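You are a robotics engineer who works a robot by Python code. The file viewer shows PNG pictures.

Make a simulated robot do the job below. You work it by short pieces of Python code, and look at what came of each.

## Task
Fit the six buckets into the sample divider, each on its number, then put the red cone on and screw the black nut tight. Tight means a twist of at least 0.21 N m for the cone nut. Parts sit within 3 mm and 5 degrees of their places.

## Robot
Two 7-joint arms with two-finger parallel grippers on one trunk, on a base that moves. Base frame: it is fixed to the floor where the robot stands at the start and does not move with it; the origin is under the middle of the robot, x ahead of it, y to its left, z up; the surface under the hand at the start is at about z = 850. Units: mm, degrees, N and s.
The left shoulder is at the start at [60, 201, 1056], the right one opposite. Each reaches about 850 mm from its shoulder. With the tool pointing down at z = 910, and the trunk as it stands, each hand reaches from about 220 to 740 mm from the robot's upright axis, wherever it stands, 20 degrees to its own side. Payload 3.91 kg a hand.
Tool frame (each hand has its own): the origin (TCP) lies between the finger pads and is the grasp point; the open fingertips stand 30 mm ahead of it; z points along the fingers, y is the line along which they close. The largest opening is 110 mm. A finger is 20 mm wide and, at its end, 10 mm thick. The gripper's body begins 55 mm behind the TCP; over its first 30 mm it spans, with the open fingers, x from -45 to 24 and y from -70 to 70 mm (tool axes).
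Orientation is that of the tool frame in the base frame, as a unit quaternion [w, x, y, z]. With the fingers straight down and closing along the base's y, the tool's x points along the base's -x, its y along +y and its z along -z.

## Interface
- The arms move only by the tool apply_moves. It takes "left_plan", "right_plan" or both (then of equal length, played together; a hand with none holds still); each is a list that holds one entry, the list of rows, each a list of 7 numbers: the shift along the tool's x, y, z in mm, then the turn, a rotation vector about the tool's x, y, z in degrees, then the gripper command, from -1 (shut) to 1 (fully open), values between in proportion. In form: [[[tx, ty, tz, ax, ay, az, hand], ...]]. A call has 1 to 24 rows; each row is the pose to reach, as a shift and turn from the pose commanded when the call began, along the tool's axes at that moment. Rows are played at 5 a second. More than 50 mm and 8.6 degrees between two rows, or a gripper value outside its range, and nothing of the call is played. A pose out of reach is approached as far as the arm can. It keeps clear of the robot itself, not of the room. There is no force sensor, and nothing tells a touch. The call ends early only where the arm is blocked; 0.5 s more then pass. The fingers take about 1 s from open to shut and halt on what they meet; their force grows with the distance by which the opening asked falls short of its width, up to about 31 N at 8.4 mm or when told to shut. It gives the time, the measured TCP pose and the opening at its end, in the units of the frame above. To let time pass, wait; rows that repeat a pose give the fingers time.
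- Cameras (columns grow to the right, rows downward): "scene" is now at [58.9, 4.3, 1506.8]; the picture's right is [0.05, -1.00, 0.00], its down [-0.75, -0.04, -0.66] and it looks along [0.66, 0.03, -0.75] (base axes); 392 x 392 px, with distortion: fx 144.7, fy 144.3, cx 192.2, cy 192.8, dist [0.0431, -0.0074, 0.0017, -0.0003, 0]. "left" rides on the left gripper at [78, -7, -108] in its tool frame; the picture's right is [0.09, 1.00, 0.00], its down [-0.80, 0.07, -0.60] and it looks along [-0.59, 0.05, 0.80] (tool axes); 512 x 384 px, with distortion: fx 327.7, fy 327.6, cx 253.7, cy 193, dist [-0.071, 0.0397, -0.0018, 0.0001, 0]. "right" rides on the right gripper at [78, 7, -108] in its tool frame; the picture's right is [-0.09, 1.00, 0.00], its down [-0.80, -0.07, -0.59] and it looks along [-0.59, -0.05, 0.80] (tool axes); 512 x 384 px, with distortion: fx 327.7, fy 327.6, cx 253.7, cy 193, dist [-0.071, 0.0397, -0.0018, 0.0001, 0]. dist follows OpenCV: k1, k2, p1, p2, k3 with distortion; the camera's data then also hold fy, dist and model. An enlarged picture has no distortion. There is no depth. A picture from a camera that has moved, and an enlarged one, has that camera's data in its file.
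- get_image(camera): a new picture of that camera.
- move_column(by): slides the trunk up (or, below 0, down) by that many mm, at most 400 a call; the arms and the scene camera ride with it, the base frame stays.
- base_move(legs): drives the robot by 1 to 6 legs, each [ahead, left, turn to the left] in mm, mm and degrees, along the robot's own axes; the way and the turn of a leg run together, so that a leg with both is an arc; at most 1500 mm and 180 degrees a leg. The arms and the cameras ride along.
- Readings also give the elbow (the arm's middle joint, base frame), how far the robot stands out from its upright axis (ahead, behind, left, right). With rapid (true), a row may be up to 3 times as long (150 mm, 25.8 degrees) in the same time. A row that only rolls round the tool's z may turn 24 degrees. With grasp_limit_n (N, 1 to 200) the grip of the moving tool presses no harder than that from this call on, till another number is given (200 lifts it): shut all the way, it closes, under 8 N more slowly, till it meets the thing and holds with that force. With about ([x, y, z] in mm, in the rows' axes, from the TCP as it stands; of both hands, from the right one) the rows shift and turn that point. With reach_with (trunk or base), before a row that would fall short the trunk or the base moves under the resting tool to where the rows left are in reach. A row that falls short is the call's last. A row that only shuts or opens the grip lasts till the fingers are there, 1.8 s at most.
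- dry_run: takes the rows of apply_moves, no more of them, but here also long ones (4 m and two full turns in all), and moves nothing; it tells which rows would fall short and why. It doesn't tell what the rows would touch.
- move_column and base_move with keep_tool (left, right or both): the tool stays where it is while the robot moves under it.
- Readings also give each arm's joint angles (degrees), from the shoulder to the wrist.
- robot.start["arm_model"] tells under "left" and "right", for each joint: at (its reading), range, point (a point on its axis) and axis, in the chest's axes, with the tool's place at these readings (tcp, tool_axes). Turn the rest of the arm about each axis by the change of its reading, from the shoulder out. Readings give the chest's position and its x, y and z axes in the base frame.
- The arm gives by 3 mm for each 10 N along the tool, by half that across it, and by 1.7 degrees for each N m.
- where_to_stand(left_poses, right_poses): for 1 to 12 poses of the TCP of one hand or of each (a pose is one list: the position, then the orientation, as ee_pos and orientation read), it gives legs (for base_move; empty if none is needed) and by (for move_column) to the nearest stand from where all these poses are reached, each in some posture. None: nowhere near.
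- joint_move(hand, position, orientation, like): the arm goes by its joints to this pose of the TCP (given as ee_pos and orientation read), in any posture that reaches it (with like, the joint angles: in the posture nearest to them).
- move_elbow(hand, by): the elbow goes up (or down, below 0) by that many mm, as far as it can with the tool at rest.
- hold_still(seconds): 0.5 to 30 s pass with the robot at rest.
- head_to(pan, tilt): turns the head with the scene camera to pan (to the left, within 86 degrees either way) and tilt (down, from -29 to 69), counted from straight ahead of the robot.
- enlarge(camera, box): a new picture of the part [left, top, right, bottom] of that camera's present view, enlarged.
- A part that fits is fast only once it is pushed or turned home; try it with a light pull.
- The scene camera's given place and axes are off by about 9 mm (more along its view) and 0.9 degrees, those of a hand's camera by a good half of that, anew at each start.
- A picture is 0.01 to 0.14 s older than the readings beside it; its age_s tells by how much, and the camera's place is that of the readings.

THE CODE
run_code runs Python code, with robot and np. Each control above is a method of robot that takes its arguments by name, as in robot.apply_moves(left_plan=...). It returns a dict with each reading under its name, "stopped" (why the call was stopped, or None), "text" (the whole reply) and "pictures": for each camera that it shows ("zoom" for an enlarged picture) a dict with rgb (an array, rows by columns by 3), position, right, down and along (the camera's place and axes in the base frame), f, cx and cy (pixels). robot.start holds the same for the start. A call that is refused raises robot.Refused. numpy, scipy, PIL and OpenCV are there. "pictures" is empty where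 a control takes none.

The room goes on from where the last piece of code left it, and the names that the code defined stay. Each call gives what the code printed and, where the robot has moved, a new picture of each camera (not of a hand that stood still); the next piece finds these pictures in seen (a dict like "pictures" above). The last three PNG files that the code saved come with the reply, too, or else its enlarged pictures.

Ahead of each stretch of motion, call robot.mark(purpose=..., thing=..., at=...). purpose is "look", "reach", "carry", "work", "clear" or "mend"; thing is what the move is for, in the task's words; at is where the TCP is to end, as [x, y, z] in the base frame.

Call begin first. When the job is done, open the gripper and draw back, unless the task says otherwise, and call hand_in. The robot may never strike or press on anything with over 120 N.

Request:
begin()

```text
The code runs in /workdir/runs/start0.
clock: 0.0
left_ee_pos: [442.3, 183.6, 1202.7]
left_orientation: [-0.001, 0.0, 1.0, -0.001]
left_width: 110.1
left_joint angles: [-19.5, 15.8, 0.6, 74.6, -19.1, 96.4, 19.1]
left_elbow: [144.8, 284.7, 1371.5]
right_ee_pos: [352.1, -136.1, 1257.4]
right_orientation: [-0.001, 0.0, 1.0, 0.0]
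right_width: 110.2
right_joint angles: [-31.7, 7.1, 3.5, 78.3, -17.4, 105.7, 32.1]
right_elbow: [98.2, -295.5, 1380.1]
trunk travel left (down, up): [-500.0, 90.0]
robot x, y, heading: [1.7, -1.3, 0.2]
stands out: [489.0, 287.0, 356.0, 374.0]
chest position: [1.6, -0.3, 1055.4]
chest axes: [[1.0, 0.0, -0.0014], [0.0, 1.0, -0.0001], [0.0014, 0.0001, 1.0]]
head pan, tilt: [2.7, 48.5]
at 0 s; pictures: scene, right, left
```

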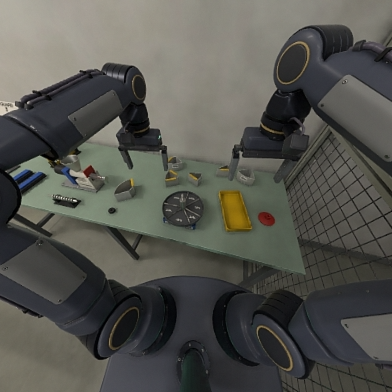

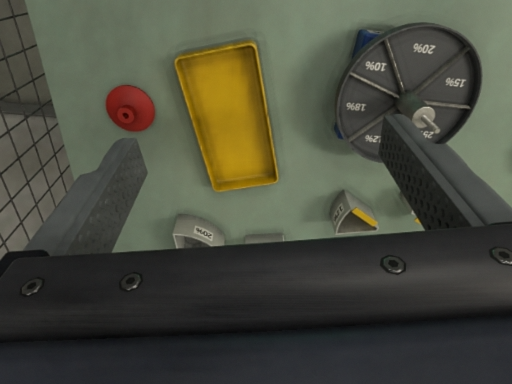

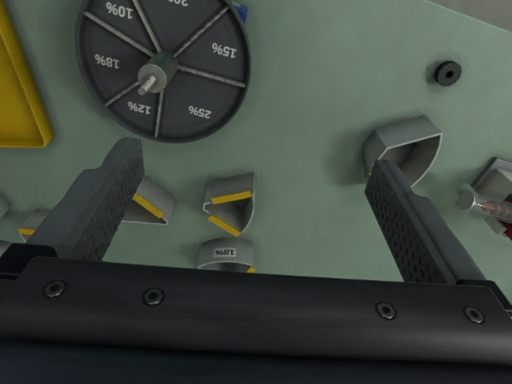

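```python
import numpy as np
from PIL import Image
print(robot.start.keys())
for k,v in robot.start['pictures'].items():
    print(k,{a:(b if a!='rgb' else b.shape) for a,b in v.items()})
print(robot.start['arm_model'])
z=robot.enlarge(camera='scene',box=[95,135,225,245])
print(z['text'])
print({a:(b if a!='rgb' else b.shape) for a,b in z['pictures']['zoom'].items()})
z2=robot.enlarge(camera='scene',box=[180,140,290,250])
```

```text
dict_keys(['stopped', 'text', 'clock', 'left_ee_pos', 'left_orientation', 'left_width', 'left_joint angles', 'left_elbow', 'right_ee_pos', 'right_orientation', 'right_width', 'right_joint angles', 'right_elbow', 'trunk travel left (down, up)', 'robot x, y, heading', 'stands out', 'chest position', 'chest axes', 'head pan, tilt', 'pictures', 'arm_model'])
scene {'position': array([  58.9,    4.3, 1506.8]), 'right': array([ 0.0479, -0.9989,  0.    ]), 'down': array([-0.749 , -0.0359, -0.6616]), 'along': array([ 0.6608,  0.0317, -0.7499]), 'f': 144.7, 'cx': 192.2, 'cy': 192.8, 'fy': 144.3, 'dist': array([ 0.0431, -0.0074,  0.0017, -0.0003,  0.    ]), 'model': 'radial', 'age_s': 0.128, 'rgb': (392, 392, 3)}
right {'position': array([ 273.5, -129.5, 1365.6]), 'right': array([8.750e-02, 9.961e-01, 6.000e-04]), 'down': array([ 0.8018, -0.0708,  0.5934]), 'along': array([ 0.5912, -0.0515, -0.8049]), 'f': 327.7, 'cx': 253.7, 'cy': 193.0, 'fy': 327.6, 'dist': array([-0.071 ,  0.0397, -0.0018,  0.0001,  0.    ]), 'model': 'radial', 'age_s': 0.118, 'rgb': (384, 512, 3)}
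left {'position': array([ 364.1,  176.7, 1310.9]), 'right': array([-0.0875,  0.9962, -0.0012]), 'down': array([0.8009, 0.071 , 0.5945]), 'along': array([ 0.5923,  0.051 , -0.8041]), 'f': 327.7, 'cx': 253.7, 'cy': 193.0, 'fy': 327.6, 'dist': array([-0.071 ,  0.0397, -0.0018,  0.0001,  0.    ]), 'model': 'radial', 'age_s': 0.134, 'rgb': (384, 512, 3)}
{'left': {'at': [-19.52, 15.77, 0.57, 74.58, -19.07, 96.4, 19.06], 'range': [[-129.0, 129.0], [-84.0, 118.0], [-147.0, 147.0], [2.0, 152.0], [-164.0, 164.0], [-115.0, 115.0], [-172.0, 172.0]], 'point': [[58.7, 146.2, -150.9], [58.5, 201.4, 0.3], [84.4, 226.2, 95.2], [144.7, 284.0, 316.5], [238.4, 251.6, 327.8], [437.7, 182.8, 351.8], [437.8, 182.8, 281.8]], 'axis': [[-0.0013, 0.3429, 0.9394], [0.3346, 0.8854, -0.3227], [-0.2549, -0.2446, -0.9355], [0.3436, 0.8814, -0.3241], [-0.9391, 0.3244, -0.1132], [0.3265, 0.9452, 0.0006], [-0.0019, 0.0, 1.0]], 'slides': [False, False, False, False, False, False, False], 'tcp': [438.1, 182.8, 146.8], 'tool_axes': [[-1.0, -0.0001, -0.0019], [-0.0001, 1.0, 0.0], [0.0019, 0.0, -1.0]]}, 'right': {'at': [-31.68, 7.1, 3.49, 78.34, -17.38, 105.74, 32.08], 'range': [[-129.0, 129.0], [-84.0, 118.0], [-147.0, 147.0], [2.0, 152.0], [-164.0, 164.0], [-115.0, 115.0], [-172.0, 172.0]], 'point': [[58.7, -146.3, -150.9], [58.5, -201.5, 0.3], [69.0, -229.8, 97.1], [93.6, -295.9, 322.9], [175.0, -244.8, 350.2], [347.9, -136.4, 408.0], [348.0, -136.4, 338.0]], 'axis': [[0.0013, 0.343, -0.9394], [-0.5256, 0.7994, 0.2911], [0.1038, -0.2793, 0.9546], [-0.5761, 0.7655, 0.2867], [0.815, 0.5112, 0.2727], [-0.5312, 0.8472, -0.0007], [0.0017, 0.0003, -1.0]], 'slides': [False, False, False, False, False, False, False], 'tcp': [348.2, -136.3, 203.0], 'tool_axes': [[-1.0, -0.0001, -0.0017], [-0.0001, 1.0, 0.0003], [0.0017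, 0.0003, -1.0]]}}
3.06 times; it has an f, cx and cy of its own
{'position': array([  58.9,    4.3, 1506.8]), 'right': array([ 0.0479, -0.9989,  0.    ]), 'down': array([-0.749 , -0.0359, -0.6616]), 'along': array([ 0.6608,  0.0317, -0.7499]), 'f': 442.4, 'cx': 291.9, 'cy': 204.7, 'age_s': 0.128, 'rgb': (392, 392, 3)}
at 0 s; pictures: 002_zoom.png, 003_zoom.png
```

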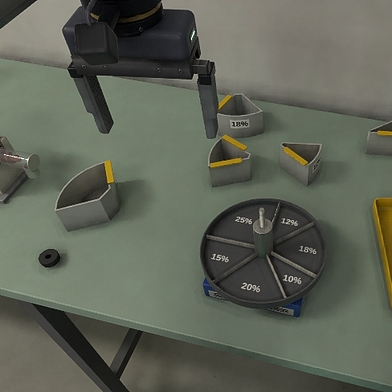

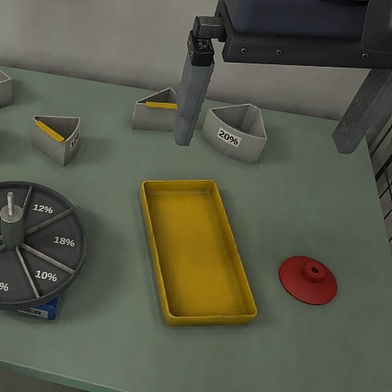

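```python
import pickle
Z={}
def zoom(cam,box,name,up=2,save=True):
    r=robot.enlarge(camera=cam,box=box)
    p=r['pictures']['zoom']; Z[name]=p
    if save:
        im=Image.fromarray(p['rgb']); im=im.resize((im.width*up,im.height*up),Image.LANCZOS); im.save(name+'.png')
    return p
zoom('scene',[150,175,215,240],'s_div')
zoom('scene',[150,140,215,205],'s_b1')
zoom('scene',[205,145,270,210],'s_b2')
```

```text
at 0 s; pictures: s_div.png, s_b1.png, s_b2.png
```

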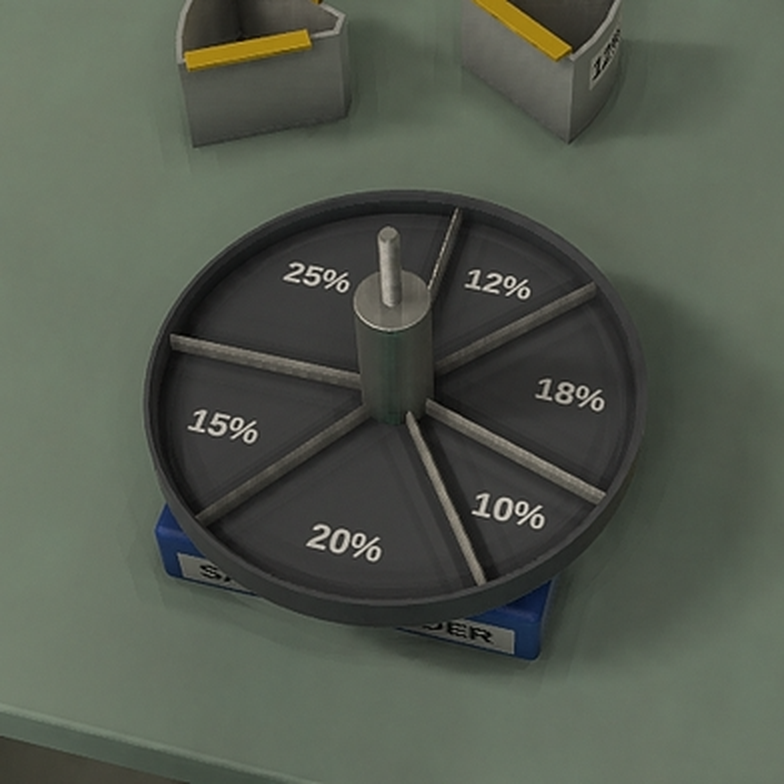

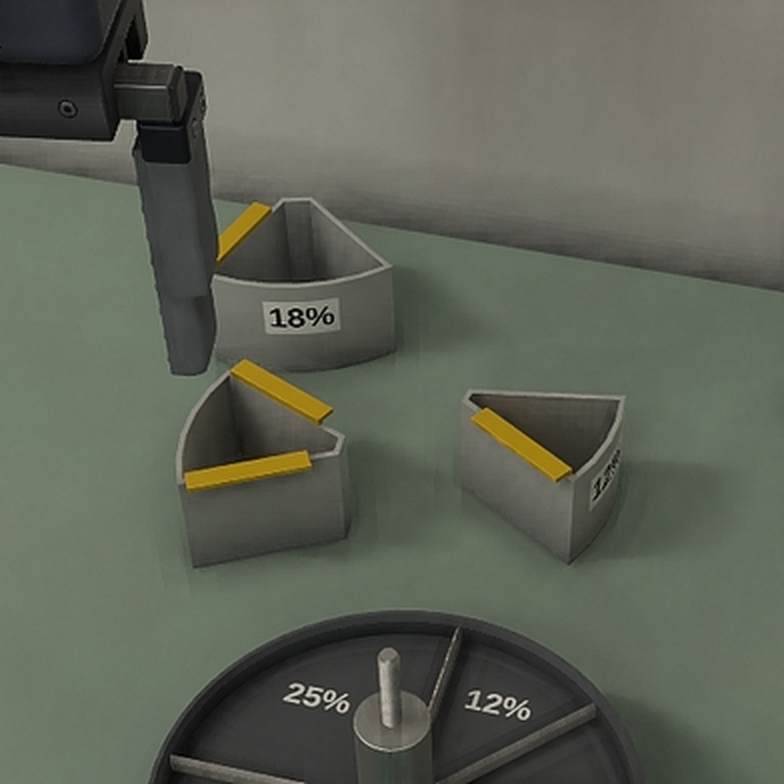

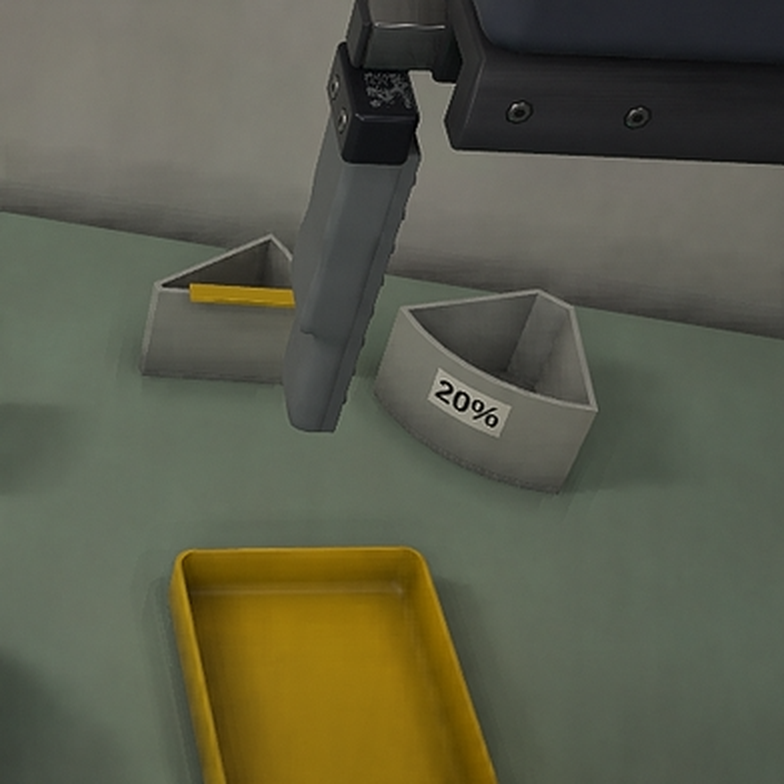

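```python
zoom('left',[70,0,270,150],'l_div')
zoom('left',[110,150,280,280],'l_b1')
zoom('left',[340,50,490,200],'l_b2')
```

```text
at 0 s; pictures: l_div.png, l_b1.png, l_b2.png
```

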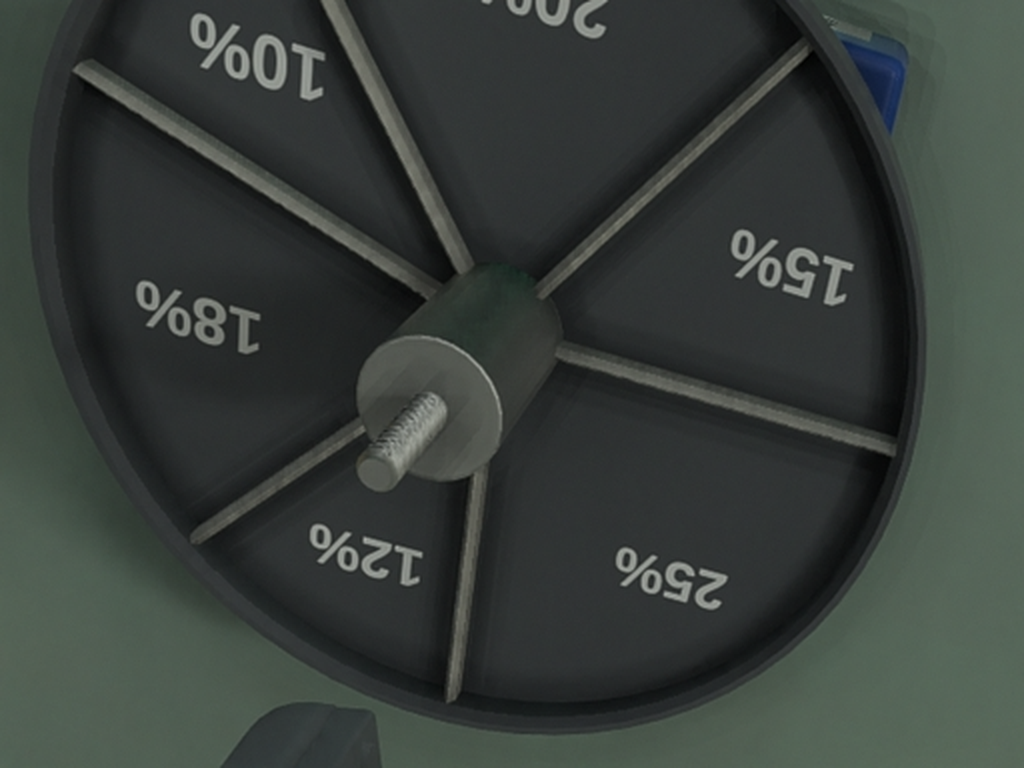

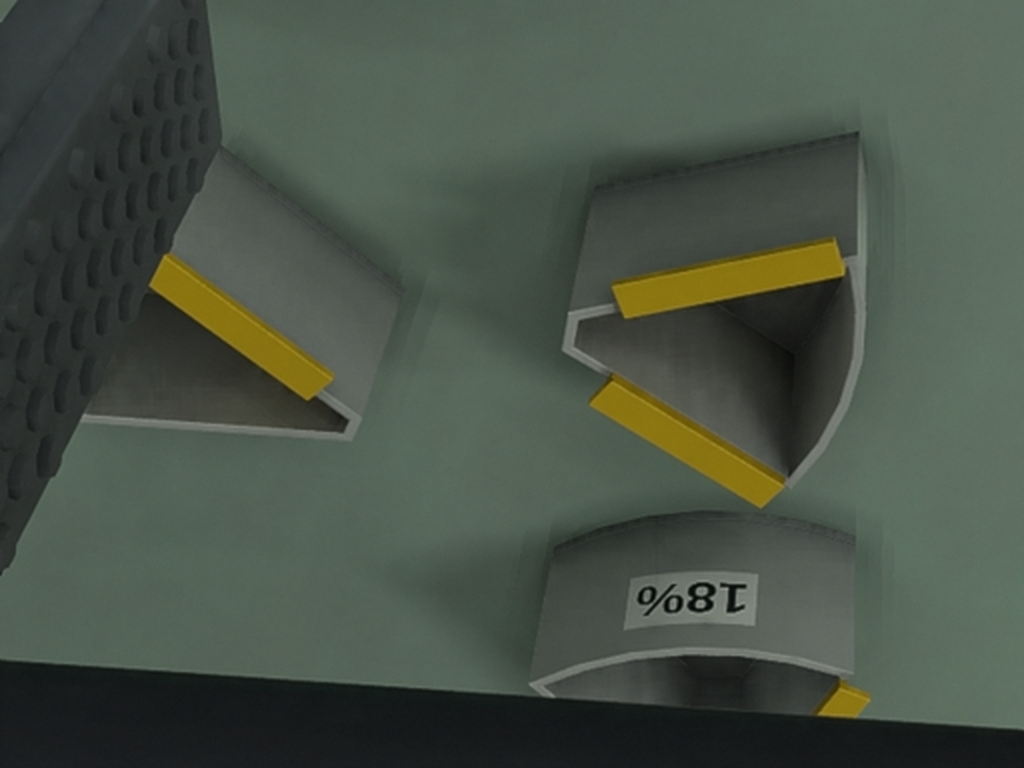

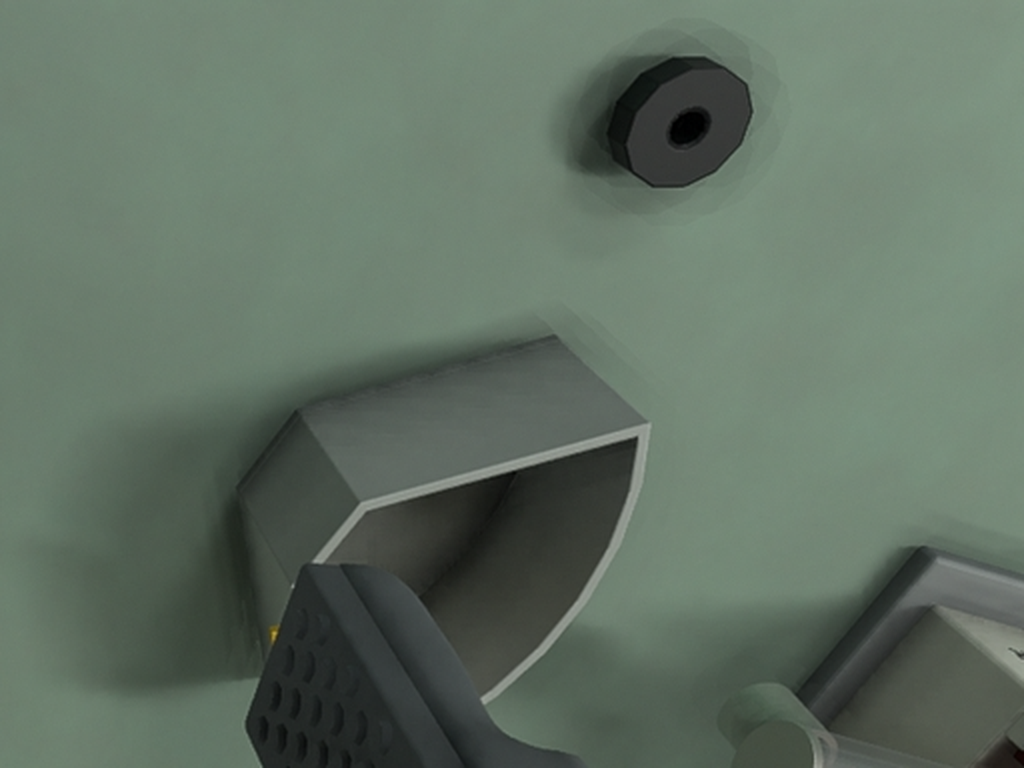

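```python
zoom('right',[310,10,510,170],'r_div')
zoom('right',[150,160,430,270],'r_b1')
zoom('right',[85,70,175,145],'r_cone')
```

```text
at 0 s; pictures: r_div.png, r_b1.png, r_cone.png
```

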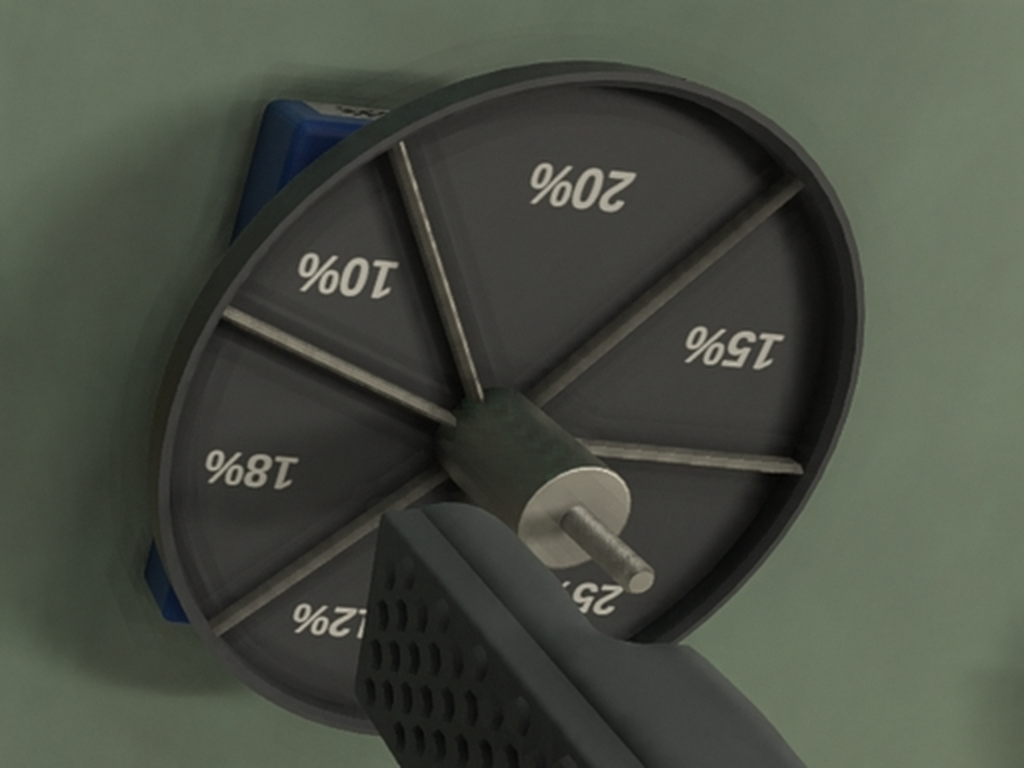

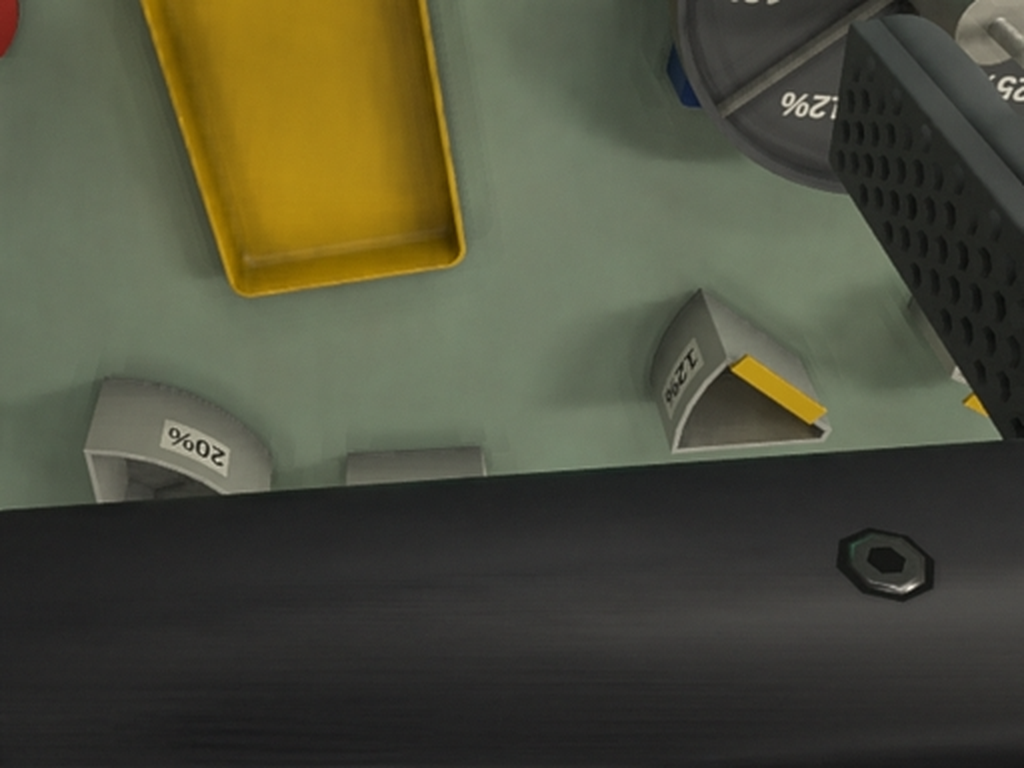

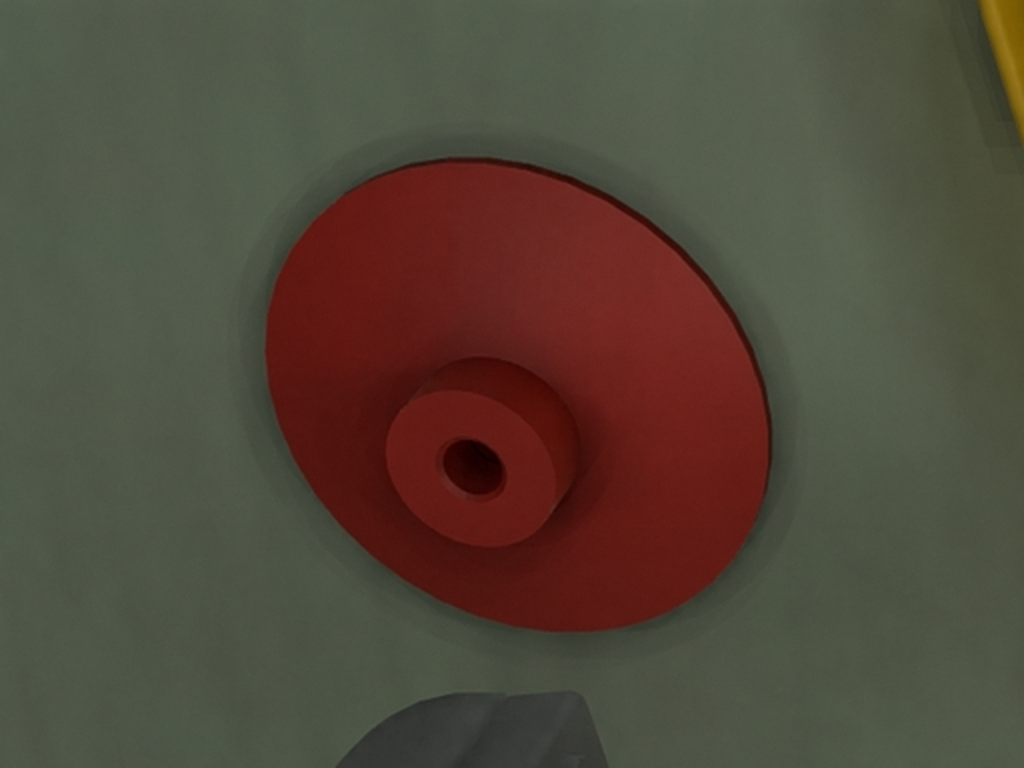

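```python
zoom('scene',[95,165,160,230],'s_b3')
zoom('scene',[225,180,290,245],'s_cone')
zoom('scene',[0,130,130,260],'s_left')
for k in Z: print(k,{a:(b if a!='rgb' else b.shape) for a,b in Z[k].items() if a in('f','cx','cy','rgb','along','position')})
```

```text
s_div {'position': array([  58.9,    4.3, 1506.8]), 'along': array([ 0.6608,  0.0317, -0.7499]), 'f': 874.0, 'cx': 253.9, 'cy': 107.9, 'rgb': (392, 392, 3)}
s_b1 {'position': array([  58.9,    4.3, 1506.8]), 'along': array([ 0.6608,  0.0317, -0.7499]), 'f': 874.0, 'cx': 253.9, 'cy': 318.3, 'rgb': (392, 392, 3)}
s_b2 {'position': array([  58.9,    4.3, 1506.8]), 'along': array([ 0.6608,  0.0317, -0.7499]), 'f': 871.9, 'cx': -74.2, 'cy': 287.9, 'rgb': (392, 392, 3)}
l_div {'position': array([ 364.1,  176.7, 1310.9]), 'along': array([ 0.5923,  0.051 , -0.8041]), 'f': 810.7, 'cx': 469.3, 'cy': 490.4, 'rgb': (384, 512, 3)}
l_b1 {'position': array([ 364.1,  176.7, 1310.9]), 'along': array([ 0.5923,  0.051 , -0.8041]), 'f': 951.7, 'cx': 429.9, 'cy': 126.1, 'rgb': (384, 512, 3)}
l_b2 {'position': array([ 364.1,  176.7, 1310.9]), 'along': array([ 0.5923,  0.051 , -0.8041]), 'f': 815.1, 'cx': -154.7, 'cy': 365.3, 'rgb': (384, 512, 3)}
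r_div {'position': array([ 273.5, -129.5, 1365.6]), 'along': array([ 0.5912, -0.0515, -0.8049]), 'f': 763.1, 'cx': -115.7, 'cy': 437.7, 'rgb': (384, 512, 3)}
r_b1 {'position': array([ 273.5, -129.5, 1365.6]), 'along': array([ 0.5912, -0.0515, -0.8049]), 'f': 588.9, 'cx': 188.3, 'cy': 151.0, 'rgb': (384, 512, 3)}
r_cone {'position': array([ 273.5, -129.5, 1365.6]), 'along': array([ 0.5912, -0.0515, -0.8049]), 'f': 1627.6, 'cx': 880.6, 'cy': 623.2, 'rgb': (384, 512, 3)}
s_b3 {'position': array([  58.9,    4.3, 1506.8]), 'along': array([ 0.6608,  0.0317, -0.7499]), 'f': 874.0, 'cx': 581.1, 'cy': 167.9, 'rgb': (392, 392, 3)}
s_cone {'position': array([  58.9,    4.3, 1506.8]), 'along': array([ 0.6608,  0.0317, -0.7499]), 'f': 877.2, 'cx': -194.4, 'cy': 77.6, 'rgb': (392, 392, 3)}
s_left {'position': array([  58.9,    4.3, 1506.8]), 'along': array([ 0.6608,  0.0317, -0.7499]), 'f': 441.8, 'cx': 568.5, 'cy': 190.0, 'rgb': (392, 392, 3)}
at 0 s; pictures: s_b3.png, s_cone.png, s_left.png
```

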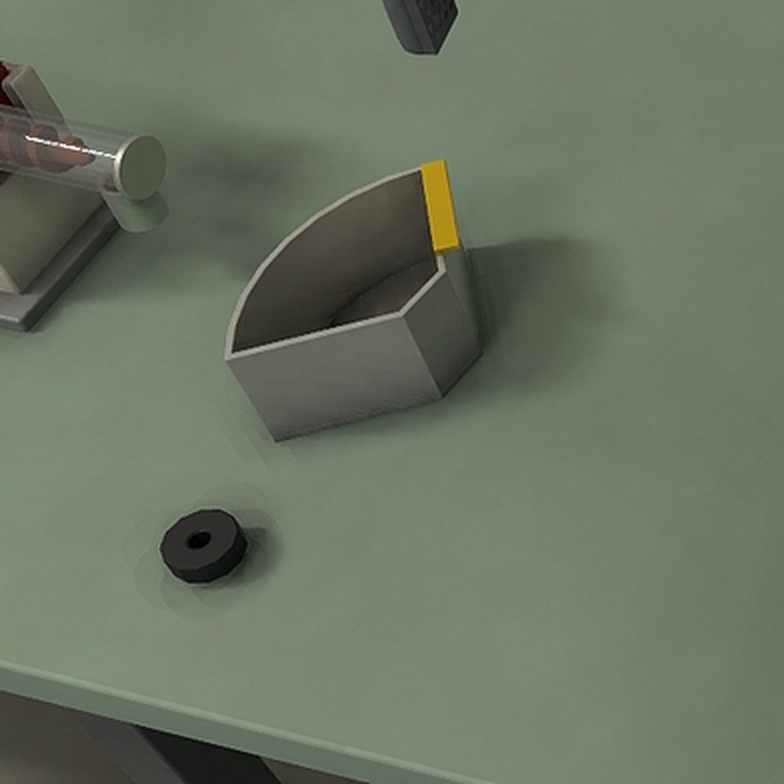

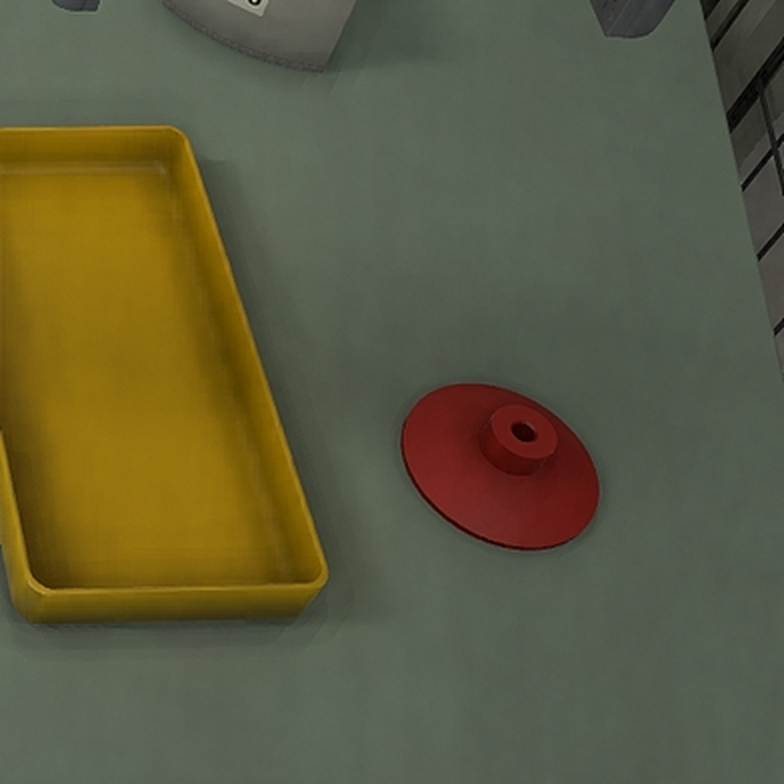

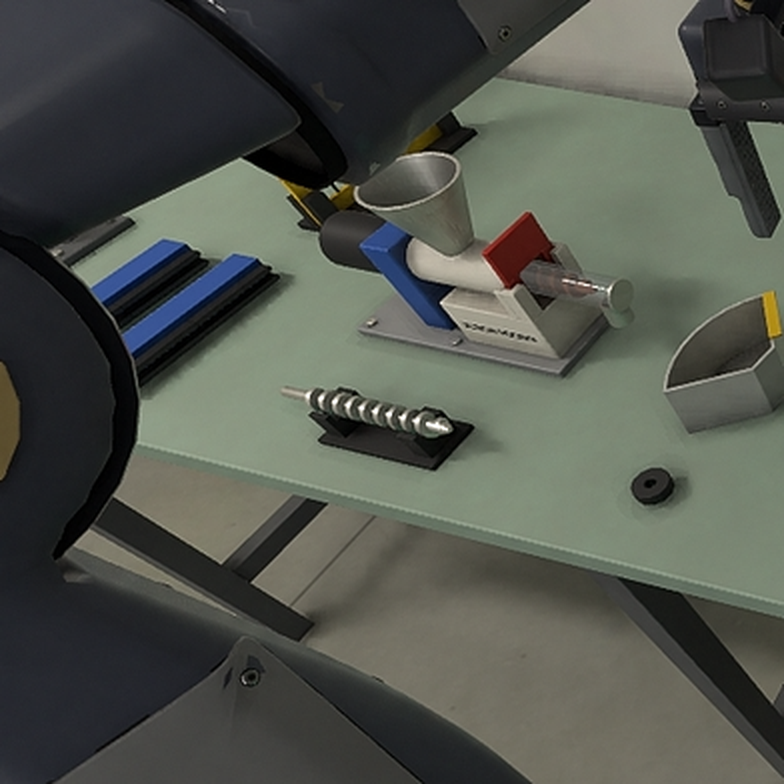

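```python
from scipy.spatial.transform import Rotation as Rot
from scipy.optimize import least_squares
import cv2
np.set_printoptions(precision=2,suppress=True,linewidth=150)
def camR(p):
    R=np.stack([p['right'],p['down'],p['along']],1)
    U,_,Vt=np.linalg.svd(R); return U@Vt
def ray(p,uv,up=2):
    u=(uv[0]+.5)/up-.5; v=(uv[1]+.5)/up-.5
    d=camR(p)@np.array([(u-p['cx'])/p['f'],(v-p['cy'])/p['f'],1]); return np.array(p['position'],float),d/np.linalg.norm(d)
def tri(obs):
    A=np.zeros((3,3));b=np.zeros(3);rs=[]
    for n,uv in obs.items():
        o,d=ray(Z[n],uv); M=np.eye(3)-np.outer(d,d); A+=M;b+=M@o; rs.append((o,M))
    X=np.linalg.solve(A,b); return X,[round(float(np.linalg.norm(M@(X-o))),1) for o,M in rs]
def onz(n,uv,z,up=2):
    o,d=ray(Z[n],uv,up); return o+d*(z-o[2])/d[2]
P={
'stud':{'s_div':(388,234),'l_div':(376,472),'r_div':(641,580)},
'hub':{'s_div':(392,300),'l_div':(429,408),'r_div':(575,517)},
'r25_12':{'s_div':(458,210),'l_div':(453,698)},
'r12_18':{'s_div':(594,287),'l_div':(196,538),'r_div':(217,632)},
'r18_10':{'s_div':(603,495),'l_div':(78,67),'r_div':(225,313)},
'r10_20':{'s_div':(482,581),'r_div':(402,144)},
'r20_15':{'s_div':(199,517),'l_div':(808,45),'r_div':(802,186)},
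'r15_25':{'s_div':(172,339),'l_div':(895,447),'r_div':(801,467)},
'12_in_far':{'s_b1':(468,391),'l_b1':(351,439),'r_b1':(824,438)},
'12_out_far':{'s_b1':(625,397),'r_b1':(672,452)},
'12_out_near_b':{'s_b1':(570,562),'r_b1':(701,289),'l_b1':(222,148)},
'15_out_near_b':{'s_b1':(194,567),'l_b1':(858,132)},
'15_in_near_b':{'s_b1':(346,538),'l_b1':(596,187)},
'15_in_near':{'s_b1':(340,455),'l_b1':(569,313)},
'15_in_far':{'s_b1':(345,436),'l_b1':(563,349)},
'18_out_r':{'s_b1':(391,266),'l_b1':(530,685)},
'18_out_r_b':{'s_b1':(396,350),'l_b1':(554,549)},
'25_out_near':{'s_b3':(226,359),'l_b2':(650,424)},
'25_out_near_b':{'s_b3':(276,441),'l_b2':(556,336)},
'25_in_near':{'s_b3':(402,317),'l_b2':(360,503)},
'25_in_near_b':{'s_b3':(441,397),'l_b2':(299,409)},
'25_in_far_b':{'s_b3':(482,353),'l_b2':(237,489)},
'nut':{'s_b3':(198,540),'l_b2':(688,127)},
'cone':{'s_cone':(523,431),'r_cone':(471,467)},
'20_out_r':{'s_b2':(598,410),'r_b1':(85,451)},
'20_out_r_b':{'s_b2':(558,492),'r_b1':(104,378)},
'10_in_b':{'s_b2':(141,375),'r_b1':(483,447)},
}
for k,v in P.items(): print(k,*tri(v))
```

```text
stud [ 472.66   75.74 1012.38] [10.7, 6.3, 11.3]
hub [472.58  75.77 973.44] [10.4, 6.3, 11.5]
r25_12 [582.17  56.47 908.27] [6.5, 6.5]
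r12_18 [531.41  -3.25 913.41] [10.8, 5.7, 10.9]
r18_10 [426.43  -9.46 913.68] [9.9, 5.9, 10.5]
r10_20 [369.63  25.21 951.38] [5.2, 5.2]
r20_15 [406.68 146.78 917.27] [9.7, 7.2, 12.4]
r15_25 [488.95 171.15 920.4 ] [10.3, 7.1, 13.0]
12_in_far [721.46  63.49 923.86] [12.8, 5.7, 13.1]
12_out_far [670.47 -22.88 971.31] [8.1, 8.1]
12_out_near_b [677.92  11.99 848.74] [14.2, 15.1, 8.1]
15_out_near_b [652.68 195.6  870.8 ] [6.7, 6.7]
15_in_near_b [687.15 122.93 858.64] [6.9, 6.9]
15_in_near [692.3  122.18 911.65] [6.7, 6.7]
15_in_far [703.64 120.77 913.75] [6.9, 6.9]
18_out_r [851.04 110.03 907.2 ] [7.1, 7.1]
18_out_r_b [843.58 110.02 853.7 ] [7.3, 7.3]
25_out_near [516.77 419.88 951.83] [0.9, 0.9]
25_out_near_b [519.12 422.85 892.93] [1.4, 1.4]
25_in_near [545.31 357.24 949.54] [2.4, 2.4]
25_in_near_b [546.25 358.49 893.96] [2.9, 2.9]
25_in_far_b [571.61 347.47 895.48] [3.3, 3.3]
nut [461.53 430.96 898.38] [0.7, 0.7]
cone [ 438.29 -324.27  936.87] [0.4, 0.4]
20_out_r [ 592.65 -274.81 1018.99] [1.0, 1.0]
20_out_r_b [ 607.17 -281.5   955.99] [1.8, 1.8]
10_in_b [ 695.78 -108.81  930.92] [6.7, 6.7]
at 0 s; pictures: none, as the robot has not moved
```

```python
zoom('left',[20,120,220,270],'l_f1')
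zoom('left',[330,140,512,290],'l_f2')
zoom('scene',[112,115,177,180],'s_lhand')
```

```text
at 0 s; pictures: l_f1.png, l_f2.png, s_lhand.png
```

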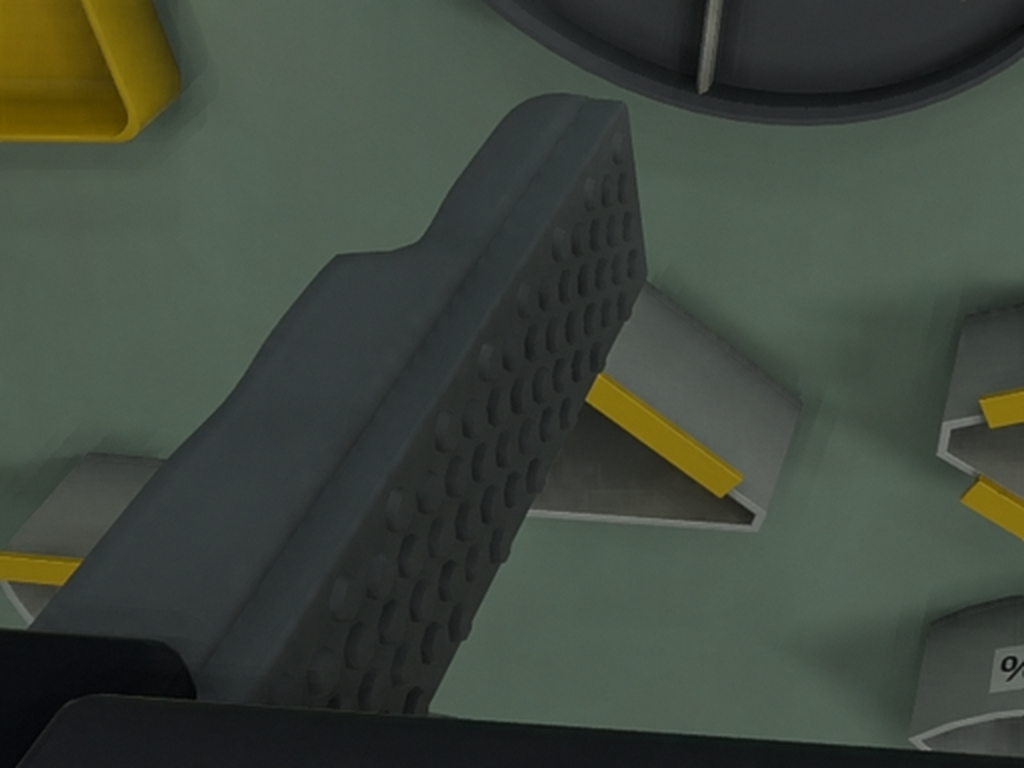

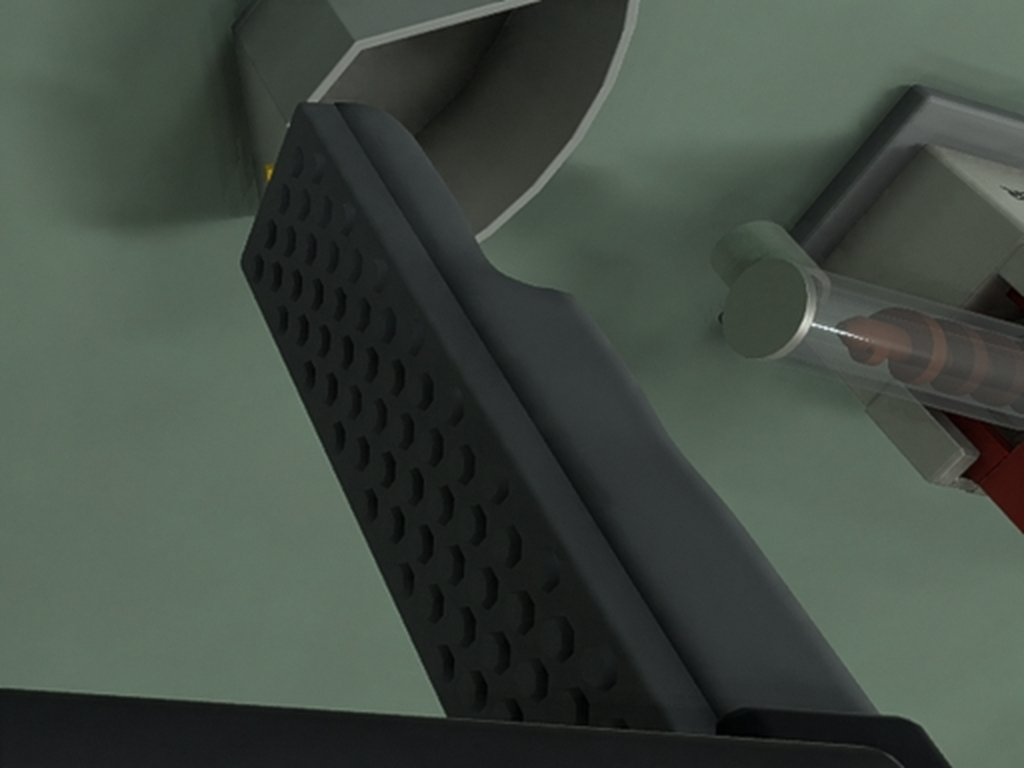

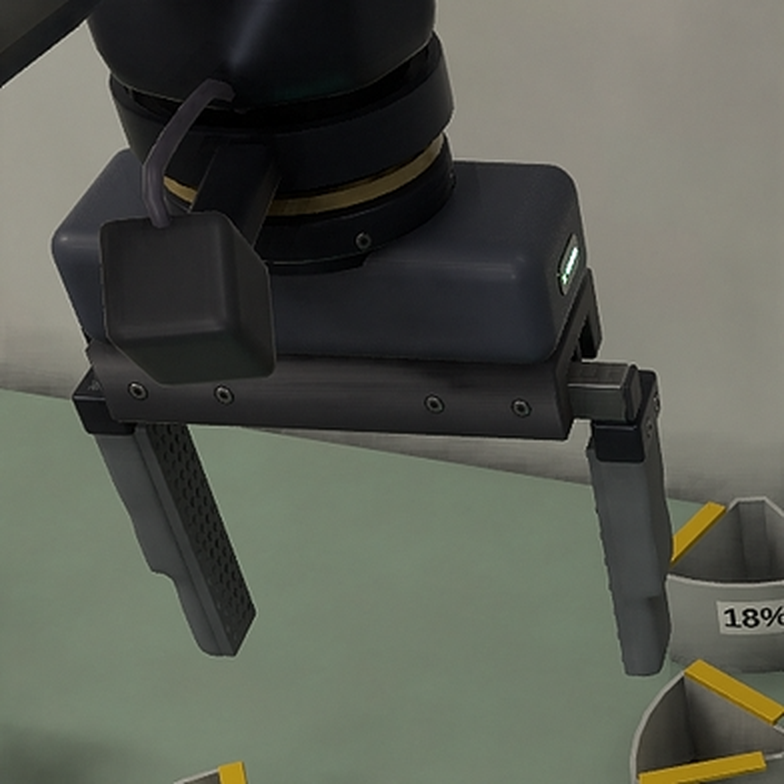

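```python
zoom('right',[20,120,220,270],'r_f1')
zoom('right',[330,95,512,245],'r_f2')
zoom('scene',[222,105,312,195],'s_rhand')
```

```text
at 0 s; pictures: r_f1.png, r_f2.png, s_rhand.png
```

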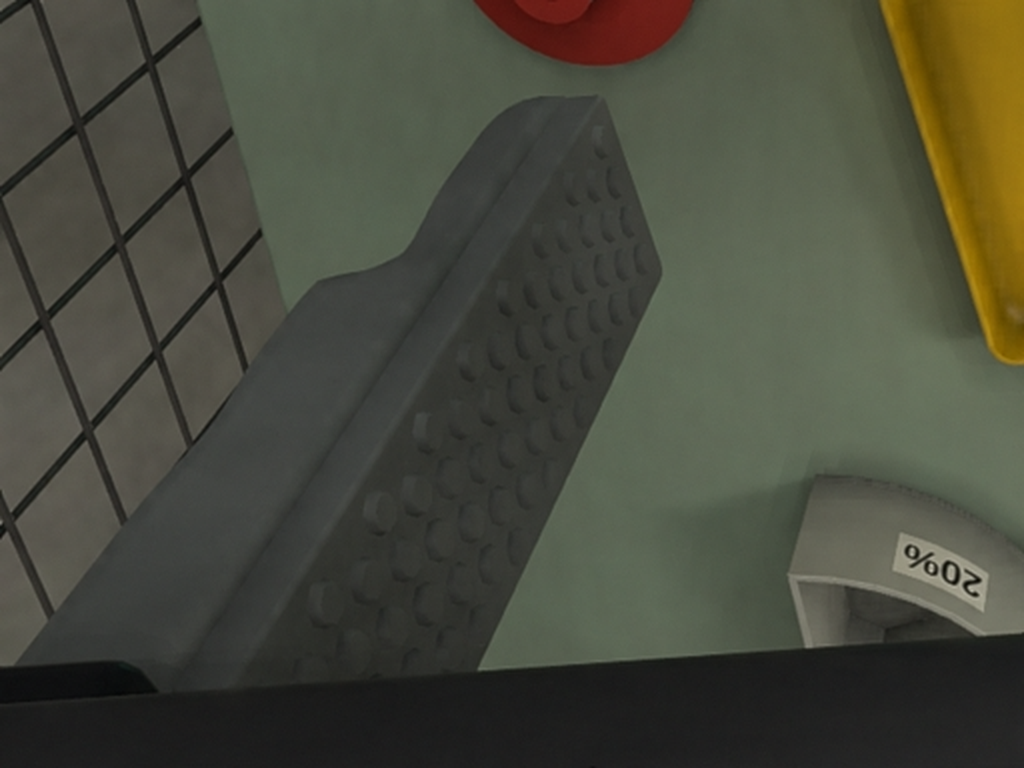

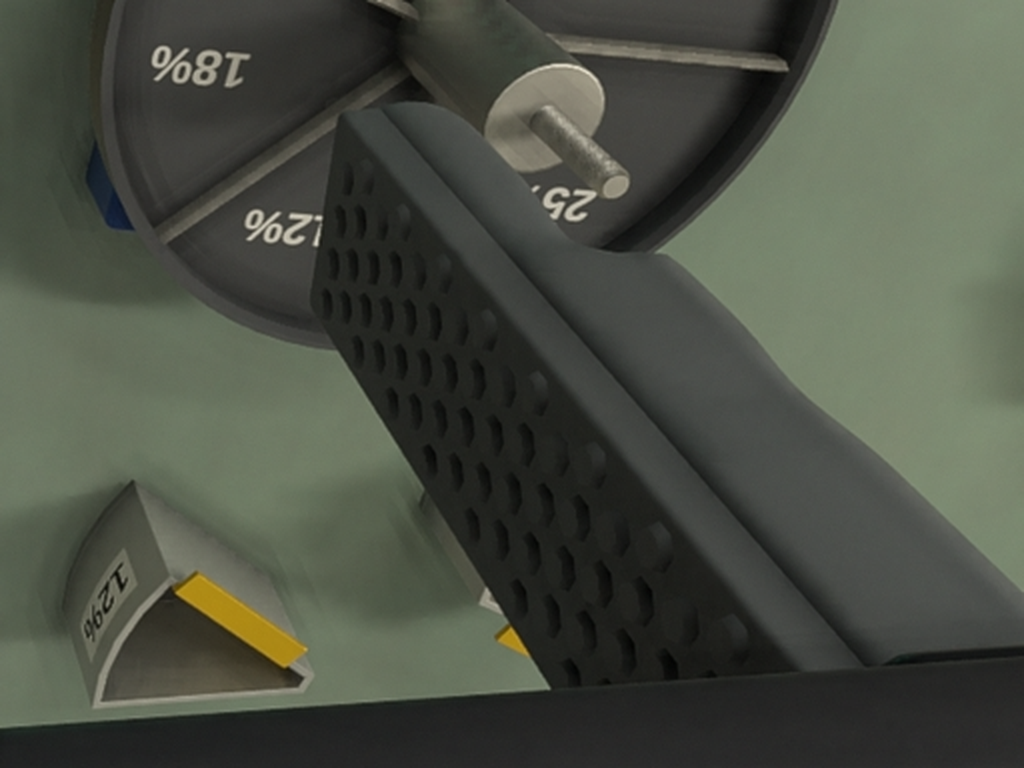

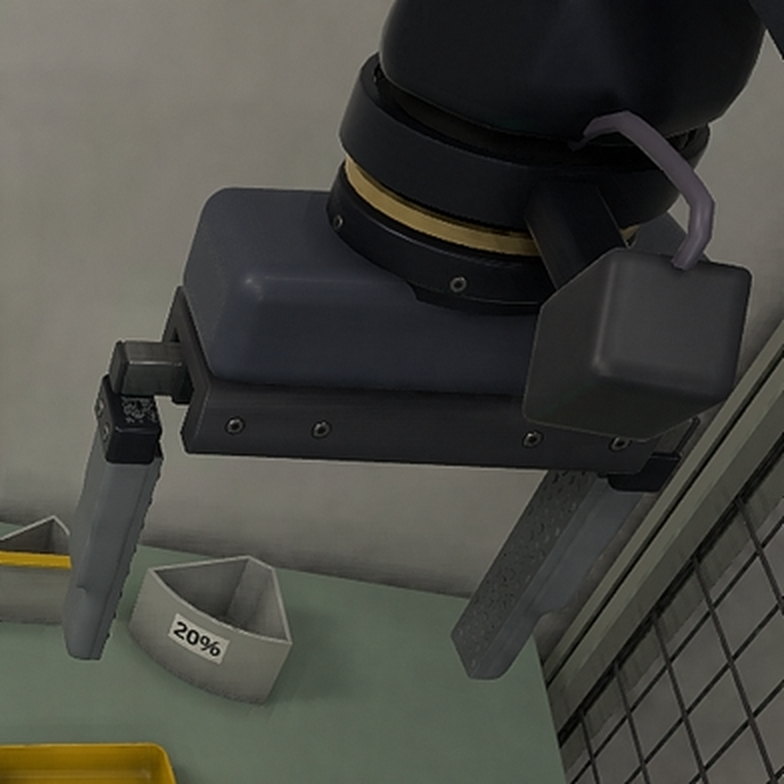

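```python
st=robot.start
def q2R(q): return Rot.from_quat([q[1],q[2],q[3],q[0]]).as_matrix()
def R2q(R):
    q=Rot.from_matrix(R).as_quat(); return [float(q[3]),float(q[0]),float(q[1]),float(q[2])]
def camname(n): return {'s':'scene','l':'left','r':'right'}[n[0]]
CAL={'scene':np.zeros(6),'left':np.zeros(6),'right':np.zeros(6)}
def campose(n,cal=None):
    p=Z[n]; c=(cal or CAL)[camname(n)]; R=camR(p)
    return np.array(p['position'],float)+R@c[:3], R@Rot.from_rotvec(np.radians(c[3:])).as_matrix()
def proj(n,X,cal=None,up=2):
    p=Z[n]; o,R=campose(n,cal); Y=(np.atleast_2d(X)-o)@R
    x=Y[:,0]/Y[:,2]; y=Y[:,1]/Y[:,2]
    uv=np.stack([p['f']*x+p['cx'],p['f']*y+p['cy']],1)
    return (uv+.5)*up-.5
def tool(h,s,v): return np.array(s[h+'_ee_pos'])+q2R(s[h+'_orientation'])@np.array(v,float)
FP=[('l_f1','left',(10,-55,30),(626,101)),('l_f1','left',(-10,-55,30),(648,277)),
('l_f2','left',(10,55,30),(300,102)),('l_f2','left',(-10,55,30),(240,262)),
('r_f1','right',(10,-55,30),(602,96)),('r_f1','right',(-10,-55,30),(663,271)),
('r_f2','right',(10,55,30),(340,113)),('r_f2','right',(-10,55,30),(311,305)),
('s_lhand','left',(10,55,30),(235,656)),('s_lhand','left',(-10,55,30),(256,612)),('s_lhand','left',(10,-55,30),(626,675)),
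('s_rhand','right',(10,55,30),(101,659)),('s_rhand','right',(10,-55,30),(471,679)),('s_rhand','right',(-10,-55,30),(451,638))]
for n,h,v,uv in FP: print(n,v,proj(n,tool(h,st,v))[0],uv)
P['10_in_b']['l_f1']=(90,454); P['10_in_b']={'s_b2':(141,375),'r_b1':(483,447)}
names=list(P)
X0=np.array([tri(P[k])[0] for k in names])
def res(x,verbose=False):
    cal={'scene':x[0:6],'left':x[6:12],'right':x[12:18]}
    fw,fy,fz=x[18:21]; zt,zr,hb=x[21:24]
    X=x[24:].reshape(-1,3); r=[]
    r+=list(x[0:3]/6)+list(x[3:6]/.6)+list(x[6:9]/3)+list(x[9:12]/.35)+list(x[12:15]/3)+list(x[15:18]/.35)
    r+=[fw/1,fy/.7,fz/1]
    for n,h,v,uv in FP:
        v=np.array(v,float)+[np.sign(v[0])*fw,np.sign(v[1])*fy,fz]
        e=(proj(n,tool(h,st,v),cal)[0]-uv); r+=list(e/4)
        if verbose: print(n,e)
    for i,k in enumerate(names):
        for n,uv in P[k].items():
            e=proj(n,X[i],cal)[0]-uv; r+=list(e/1.5)
            if verbose and np.abs(e).max()>2.5: print(k,n,e)
        if k.endswith('_b'): r.append((X[i,2]-zt)/.7)
        elif k[0]=='r': r.append((X[i,2]-zr)/.7)
        elif k[0] in '12': r.append((X[i,2]-zt-hb)/.7)
    r+=list((X[0,:2]-X[1,:2])/.3)
    return np.array(r)
x0=np.concatenate([np.zeros(21),[850,915,55],X0.ravel()])
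s=least_squares(res,x0,loss='soft_l1')
res(s.x,True)
print(s.x[:24]); X=s.x[24:].reshape(-1,3)
for k,x in zip(names,X): print(k,x)
cov=np.linalg.inv(s.jac.T@s.jac); print(np.sqrt(np.diag(cov))[:30])
```

```text
l_f1 (10, -55, 30) [605.86  35.38] (626, 101)
l_f1 (-10, -55, 30) [631.45 221.42] (648, 277)
l_f2 (10, 55, 30) [274.53  25.1 ] (300, 102)
l_f2 (-10, 55, 30) [215.71 198.42] (240, 262)
r_f1 (10, -55, 30) [610.93 134.63] (602, 96)
r_f1 (-10, -55, 30) [669.17 307.08] (663, 271)
r_f2 (10, 55, 30) [276.03 167.62] (340, 113)
r_f2 (-10, 55, 30) [250.28 353.83] (311, 305)
s_lhand (10, 55, 30) [211.95 705.9 ] (235, 656)
s_lhand (-10, 55, 30) [234.43 661.15] (256, 612)
s_lhand (10, -55, 30) [591.6  717.54] (626, 675)
s_rhand (10, 55, 30) [ 67.62 686.96] (101, 659)
s_rhand (10, -55, 30) [428.73 699.14] (471, 679)
s_rhand (-10, -55, 30) [409.42 654.15] (451, 638)
l_f1 [-0.45  1.02]
l_f1 [-0.93 -0.46]
l_f2 [ 0.7  -1.48]
l_f2 [0.9  0.08]
r_f1 [ 0.75 -0.15]
r_f1 [0.31 0.79]
r_f2 [-0.27  0.36]
r_f2 [-1.86 -0.54]
s_lhand [ 0.25 -1.12]
s_lhand [ 0.97 -0.24]
s_lhand [-0.72 -1.84]
s_rhand [-0.02  3.34]
s_rhand [-1.24  1.64]
s_rhand [-0.55 -1.17]
12_out_near_b s_b1 [-9.86 -5.75]
12_out_near_b r_b1 [3.76 8.15]
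12_out_near_b l_b1 [-5.37 -1.9 ]
[-11.41   3.52   4.31  -0.73   0.29  -0.9   -2.42  -5.71  -0.97   0.11   0.13  -0.5   -3.2    2.19   6.5   -0.49   0.22   0.42  -0.35   0.72  -0.37
 850.2  907.58  61.49]
stud [ 473.11   76.54 1004.99]
hub [473.1   76.5  965.69]
r25_12 [570.88  59.22 907.48]
r12_18 [531.75  -2.8  907.31]
r18_10 [426.15  -9.46 907.9 ]
r10_20 [385.5   35.39 907.51]
r20_15 [406.53 148.15 907.66]
r15_25 [491.   173.72 907.64]
12_in_far [727.77  64.99 911.92]
12_out_far [729.1  -13.89 911.67]
12_out_near_b [678.78  14.63 845.51]
15_out_near_b [652.68 199.36 850.32]
15_in_near_b [679.08 125.13 850.27]
15_in_near [677.44 124.93 911.52]
15_in_far [689.96 123.53 911.71]
18_out_r [826.24 113.94 911.79]
18_out_r_b [829.03 113.25 850.33]
25_out_near [524.41 442.7  911.66]
25_out_near_b [525.6  444.24 850.3 ]
25_in_near [554.69 374.72 911.51]
25_in_near_b [555.84 376.41 850.33]
25_in_far_b [584.23 365.68 850.28]
nut [460.49 446.53 865.28]
cone [ 467.86 -349.1   879.99]
20_out_r [ 697.68 -322.48  911.7 ]
20_out_r_b [ 700.25 -323.51  850.21]
10_in_b [ 774.72 -111.42  850.25]
[1.33 1.98 1.42 0.22 0.13 0.1  0.56 0.92 1.45 0.24 0.16 0.13 0.45 0.87 1.42 0.22 0.13 0.1  0.17 0.44 1.05 3.22 2.25 1.91 1.3  0.53 1.85 1.34 0.57
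 1.99]
at 0 s; pictures: none, as the robot has not moved
```

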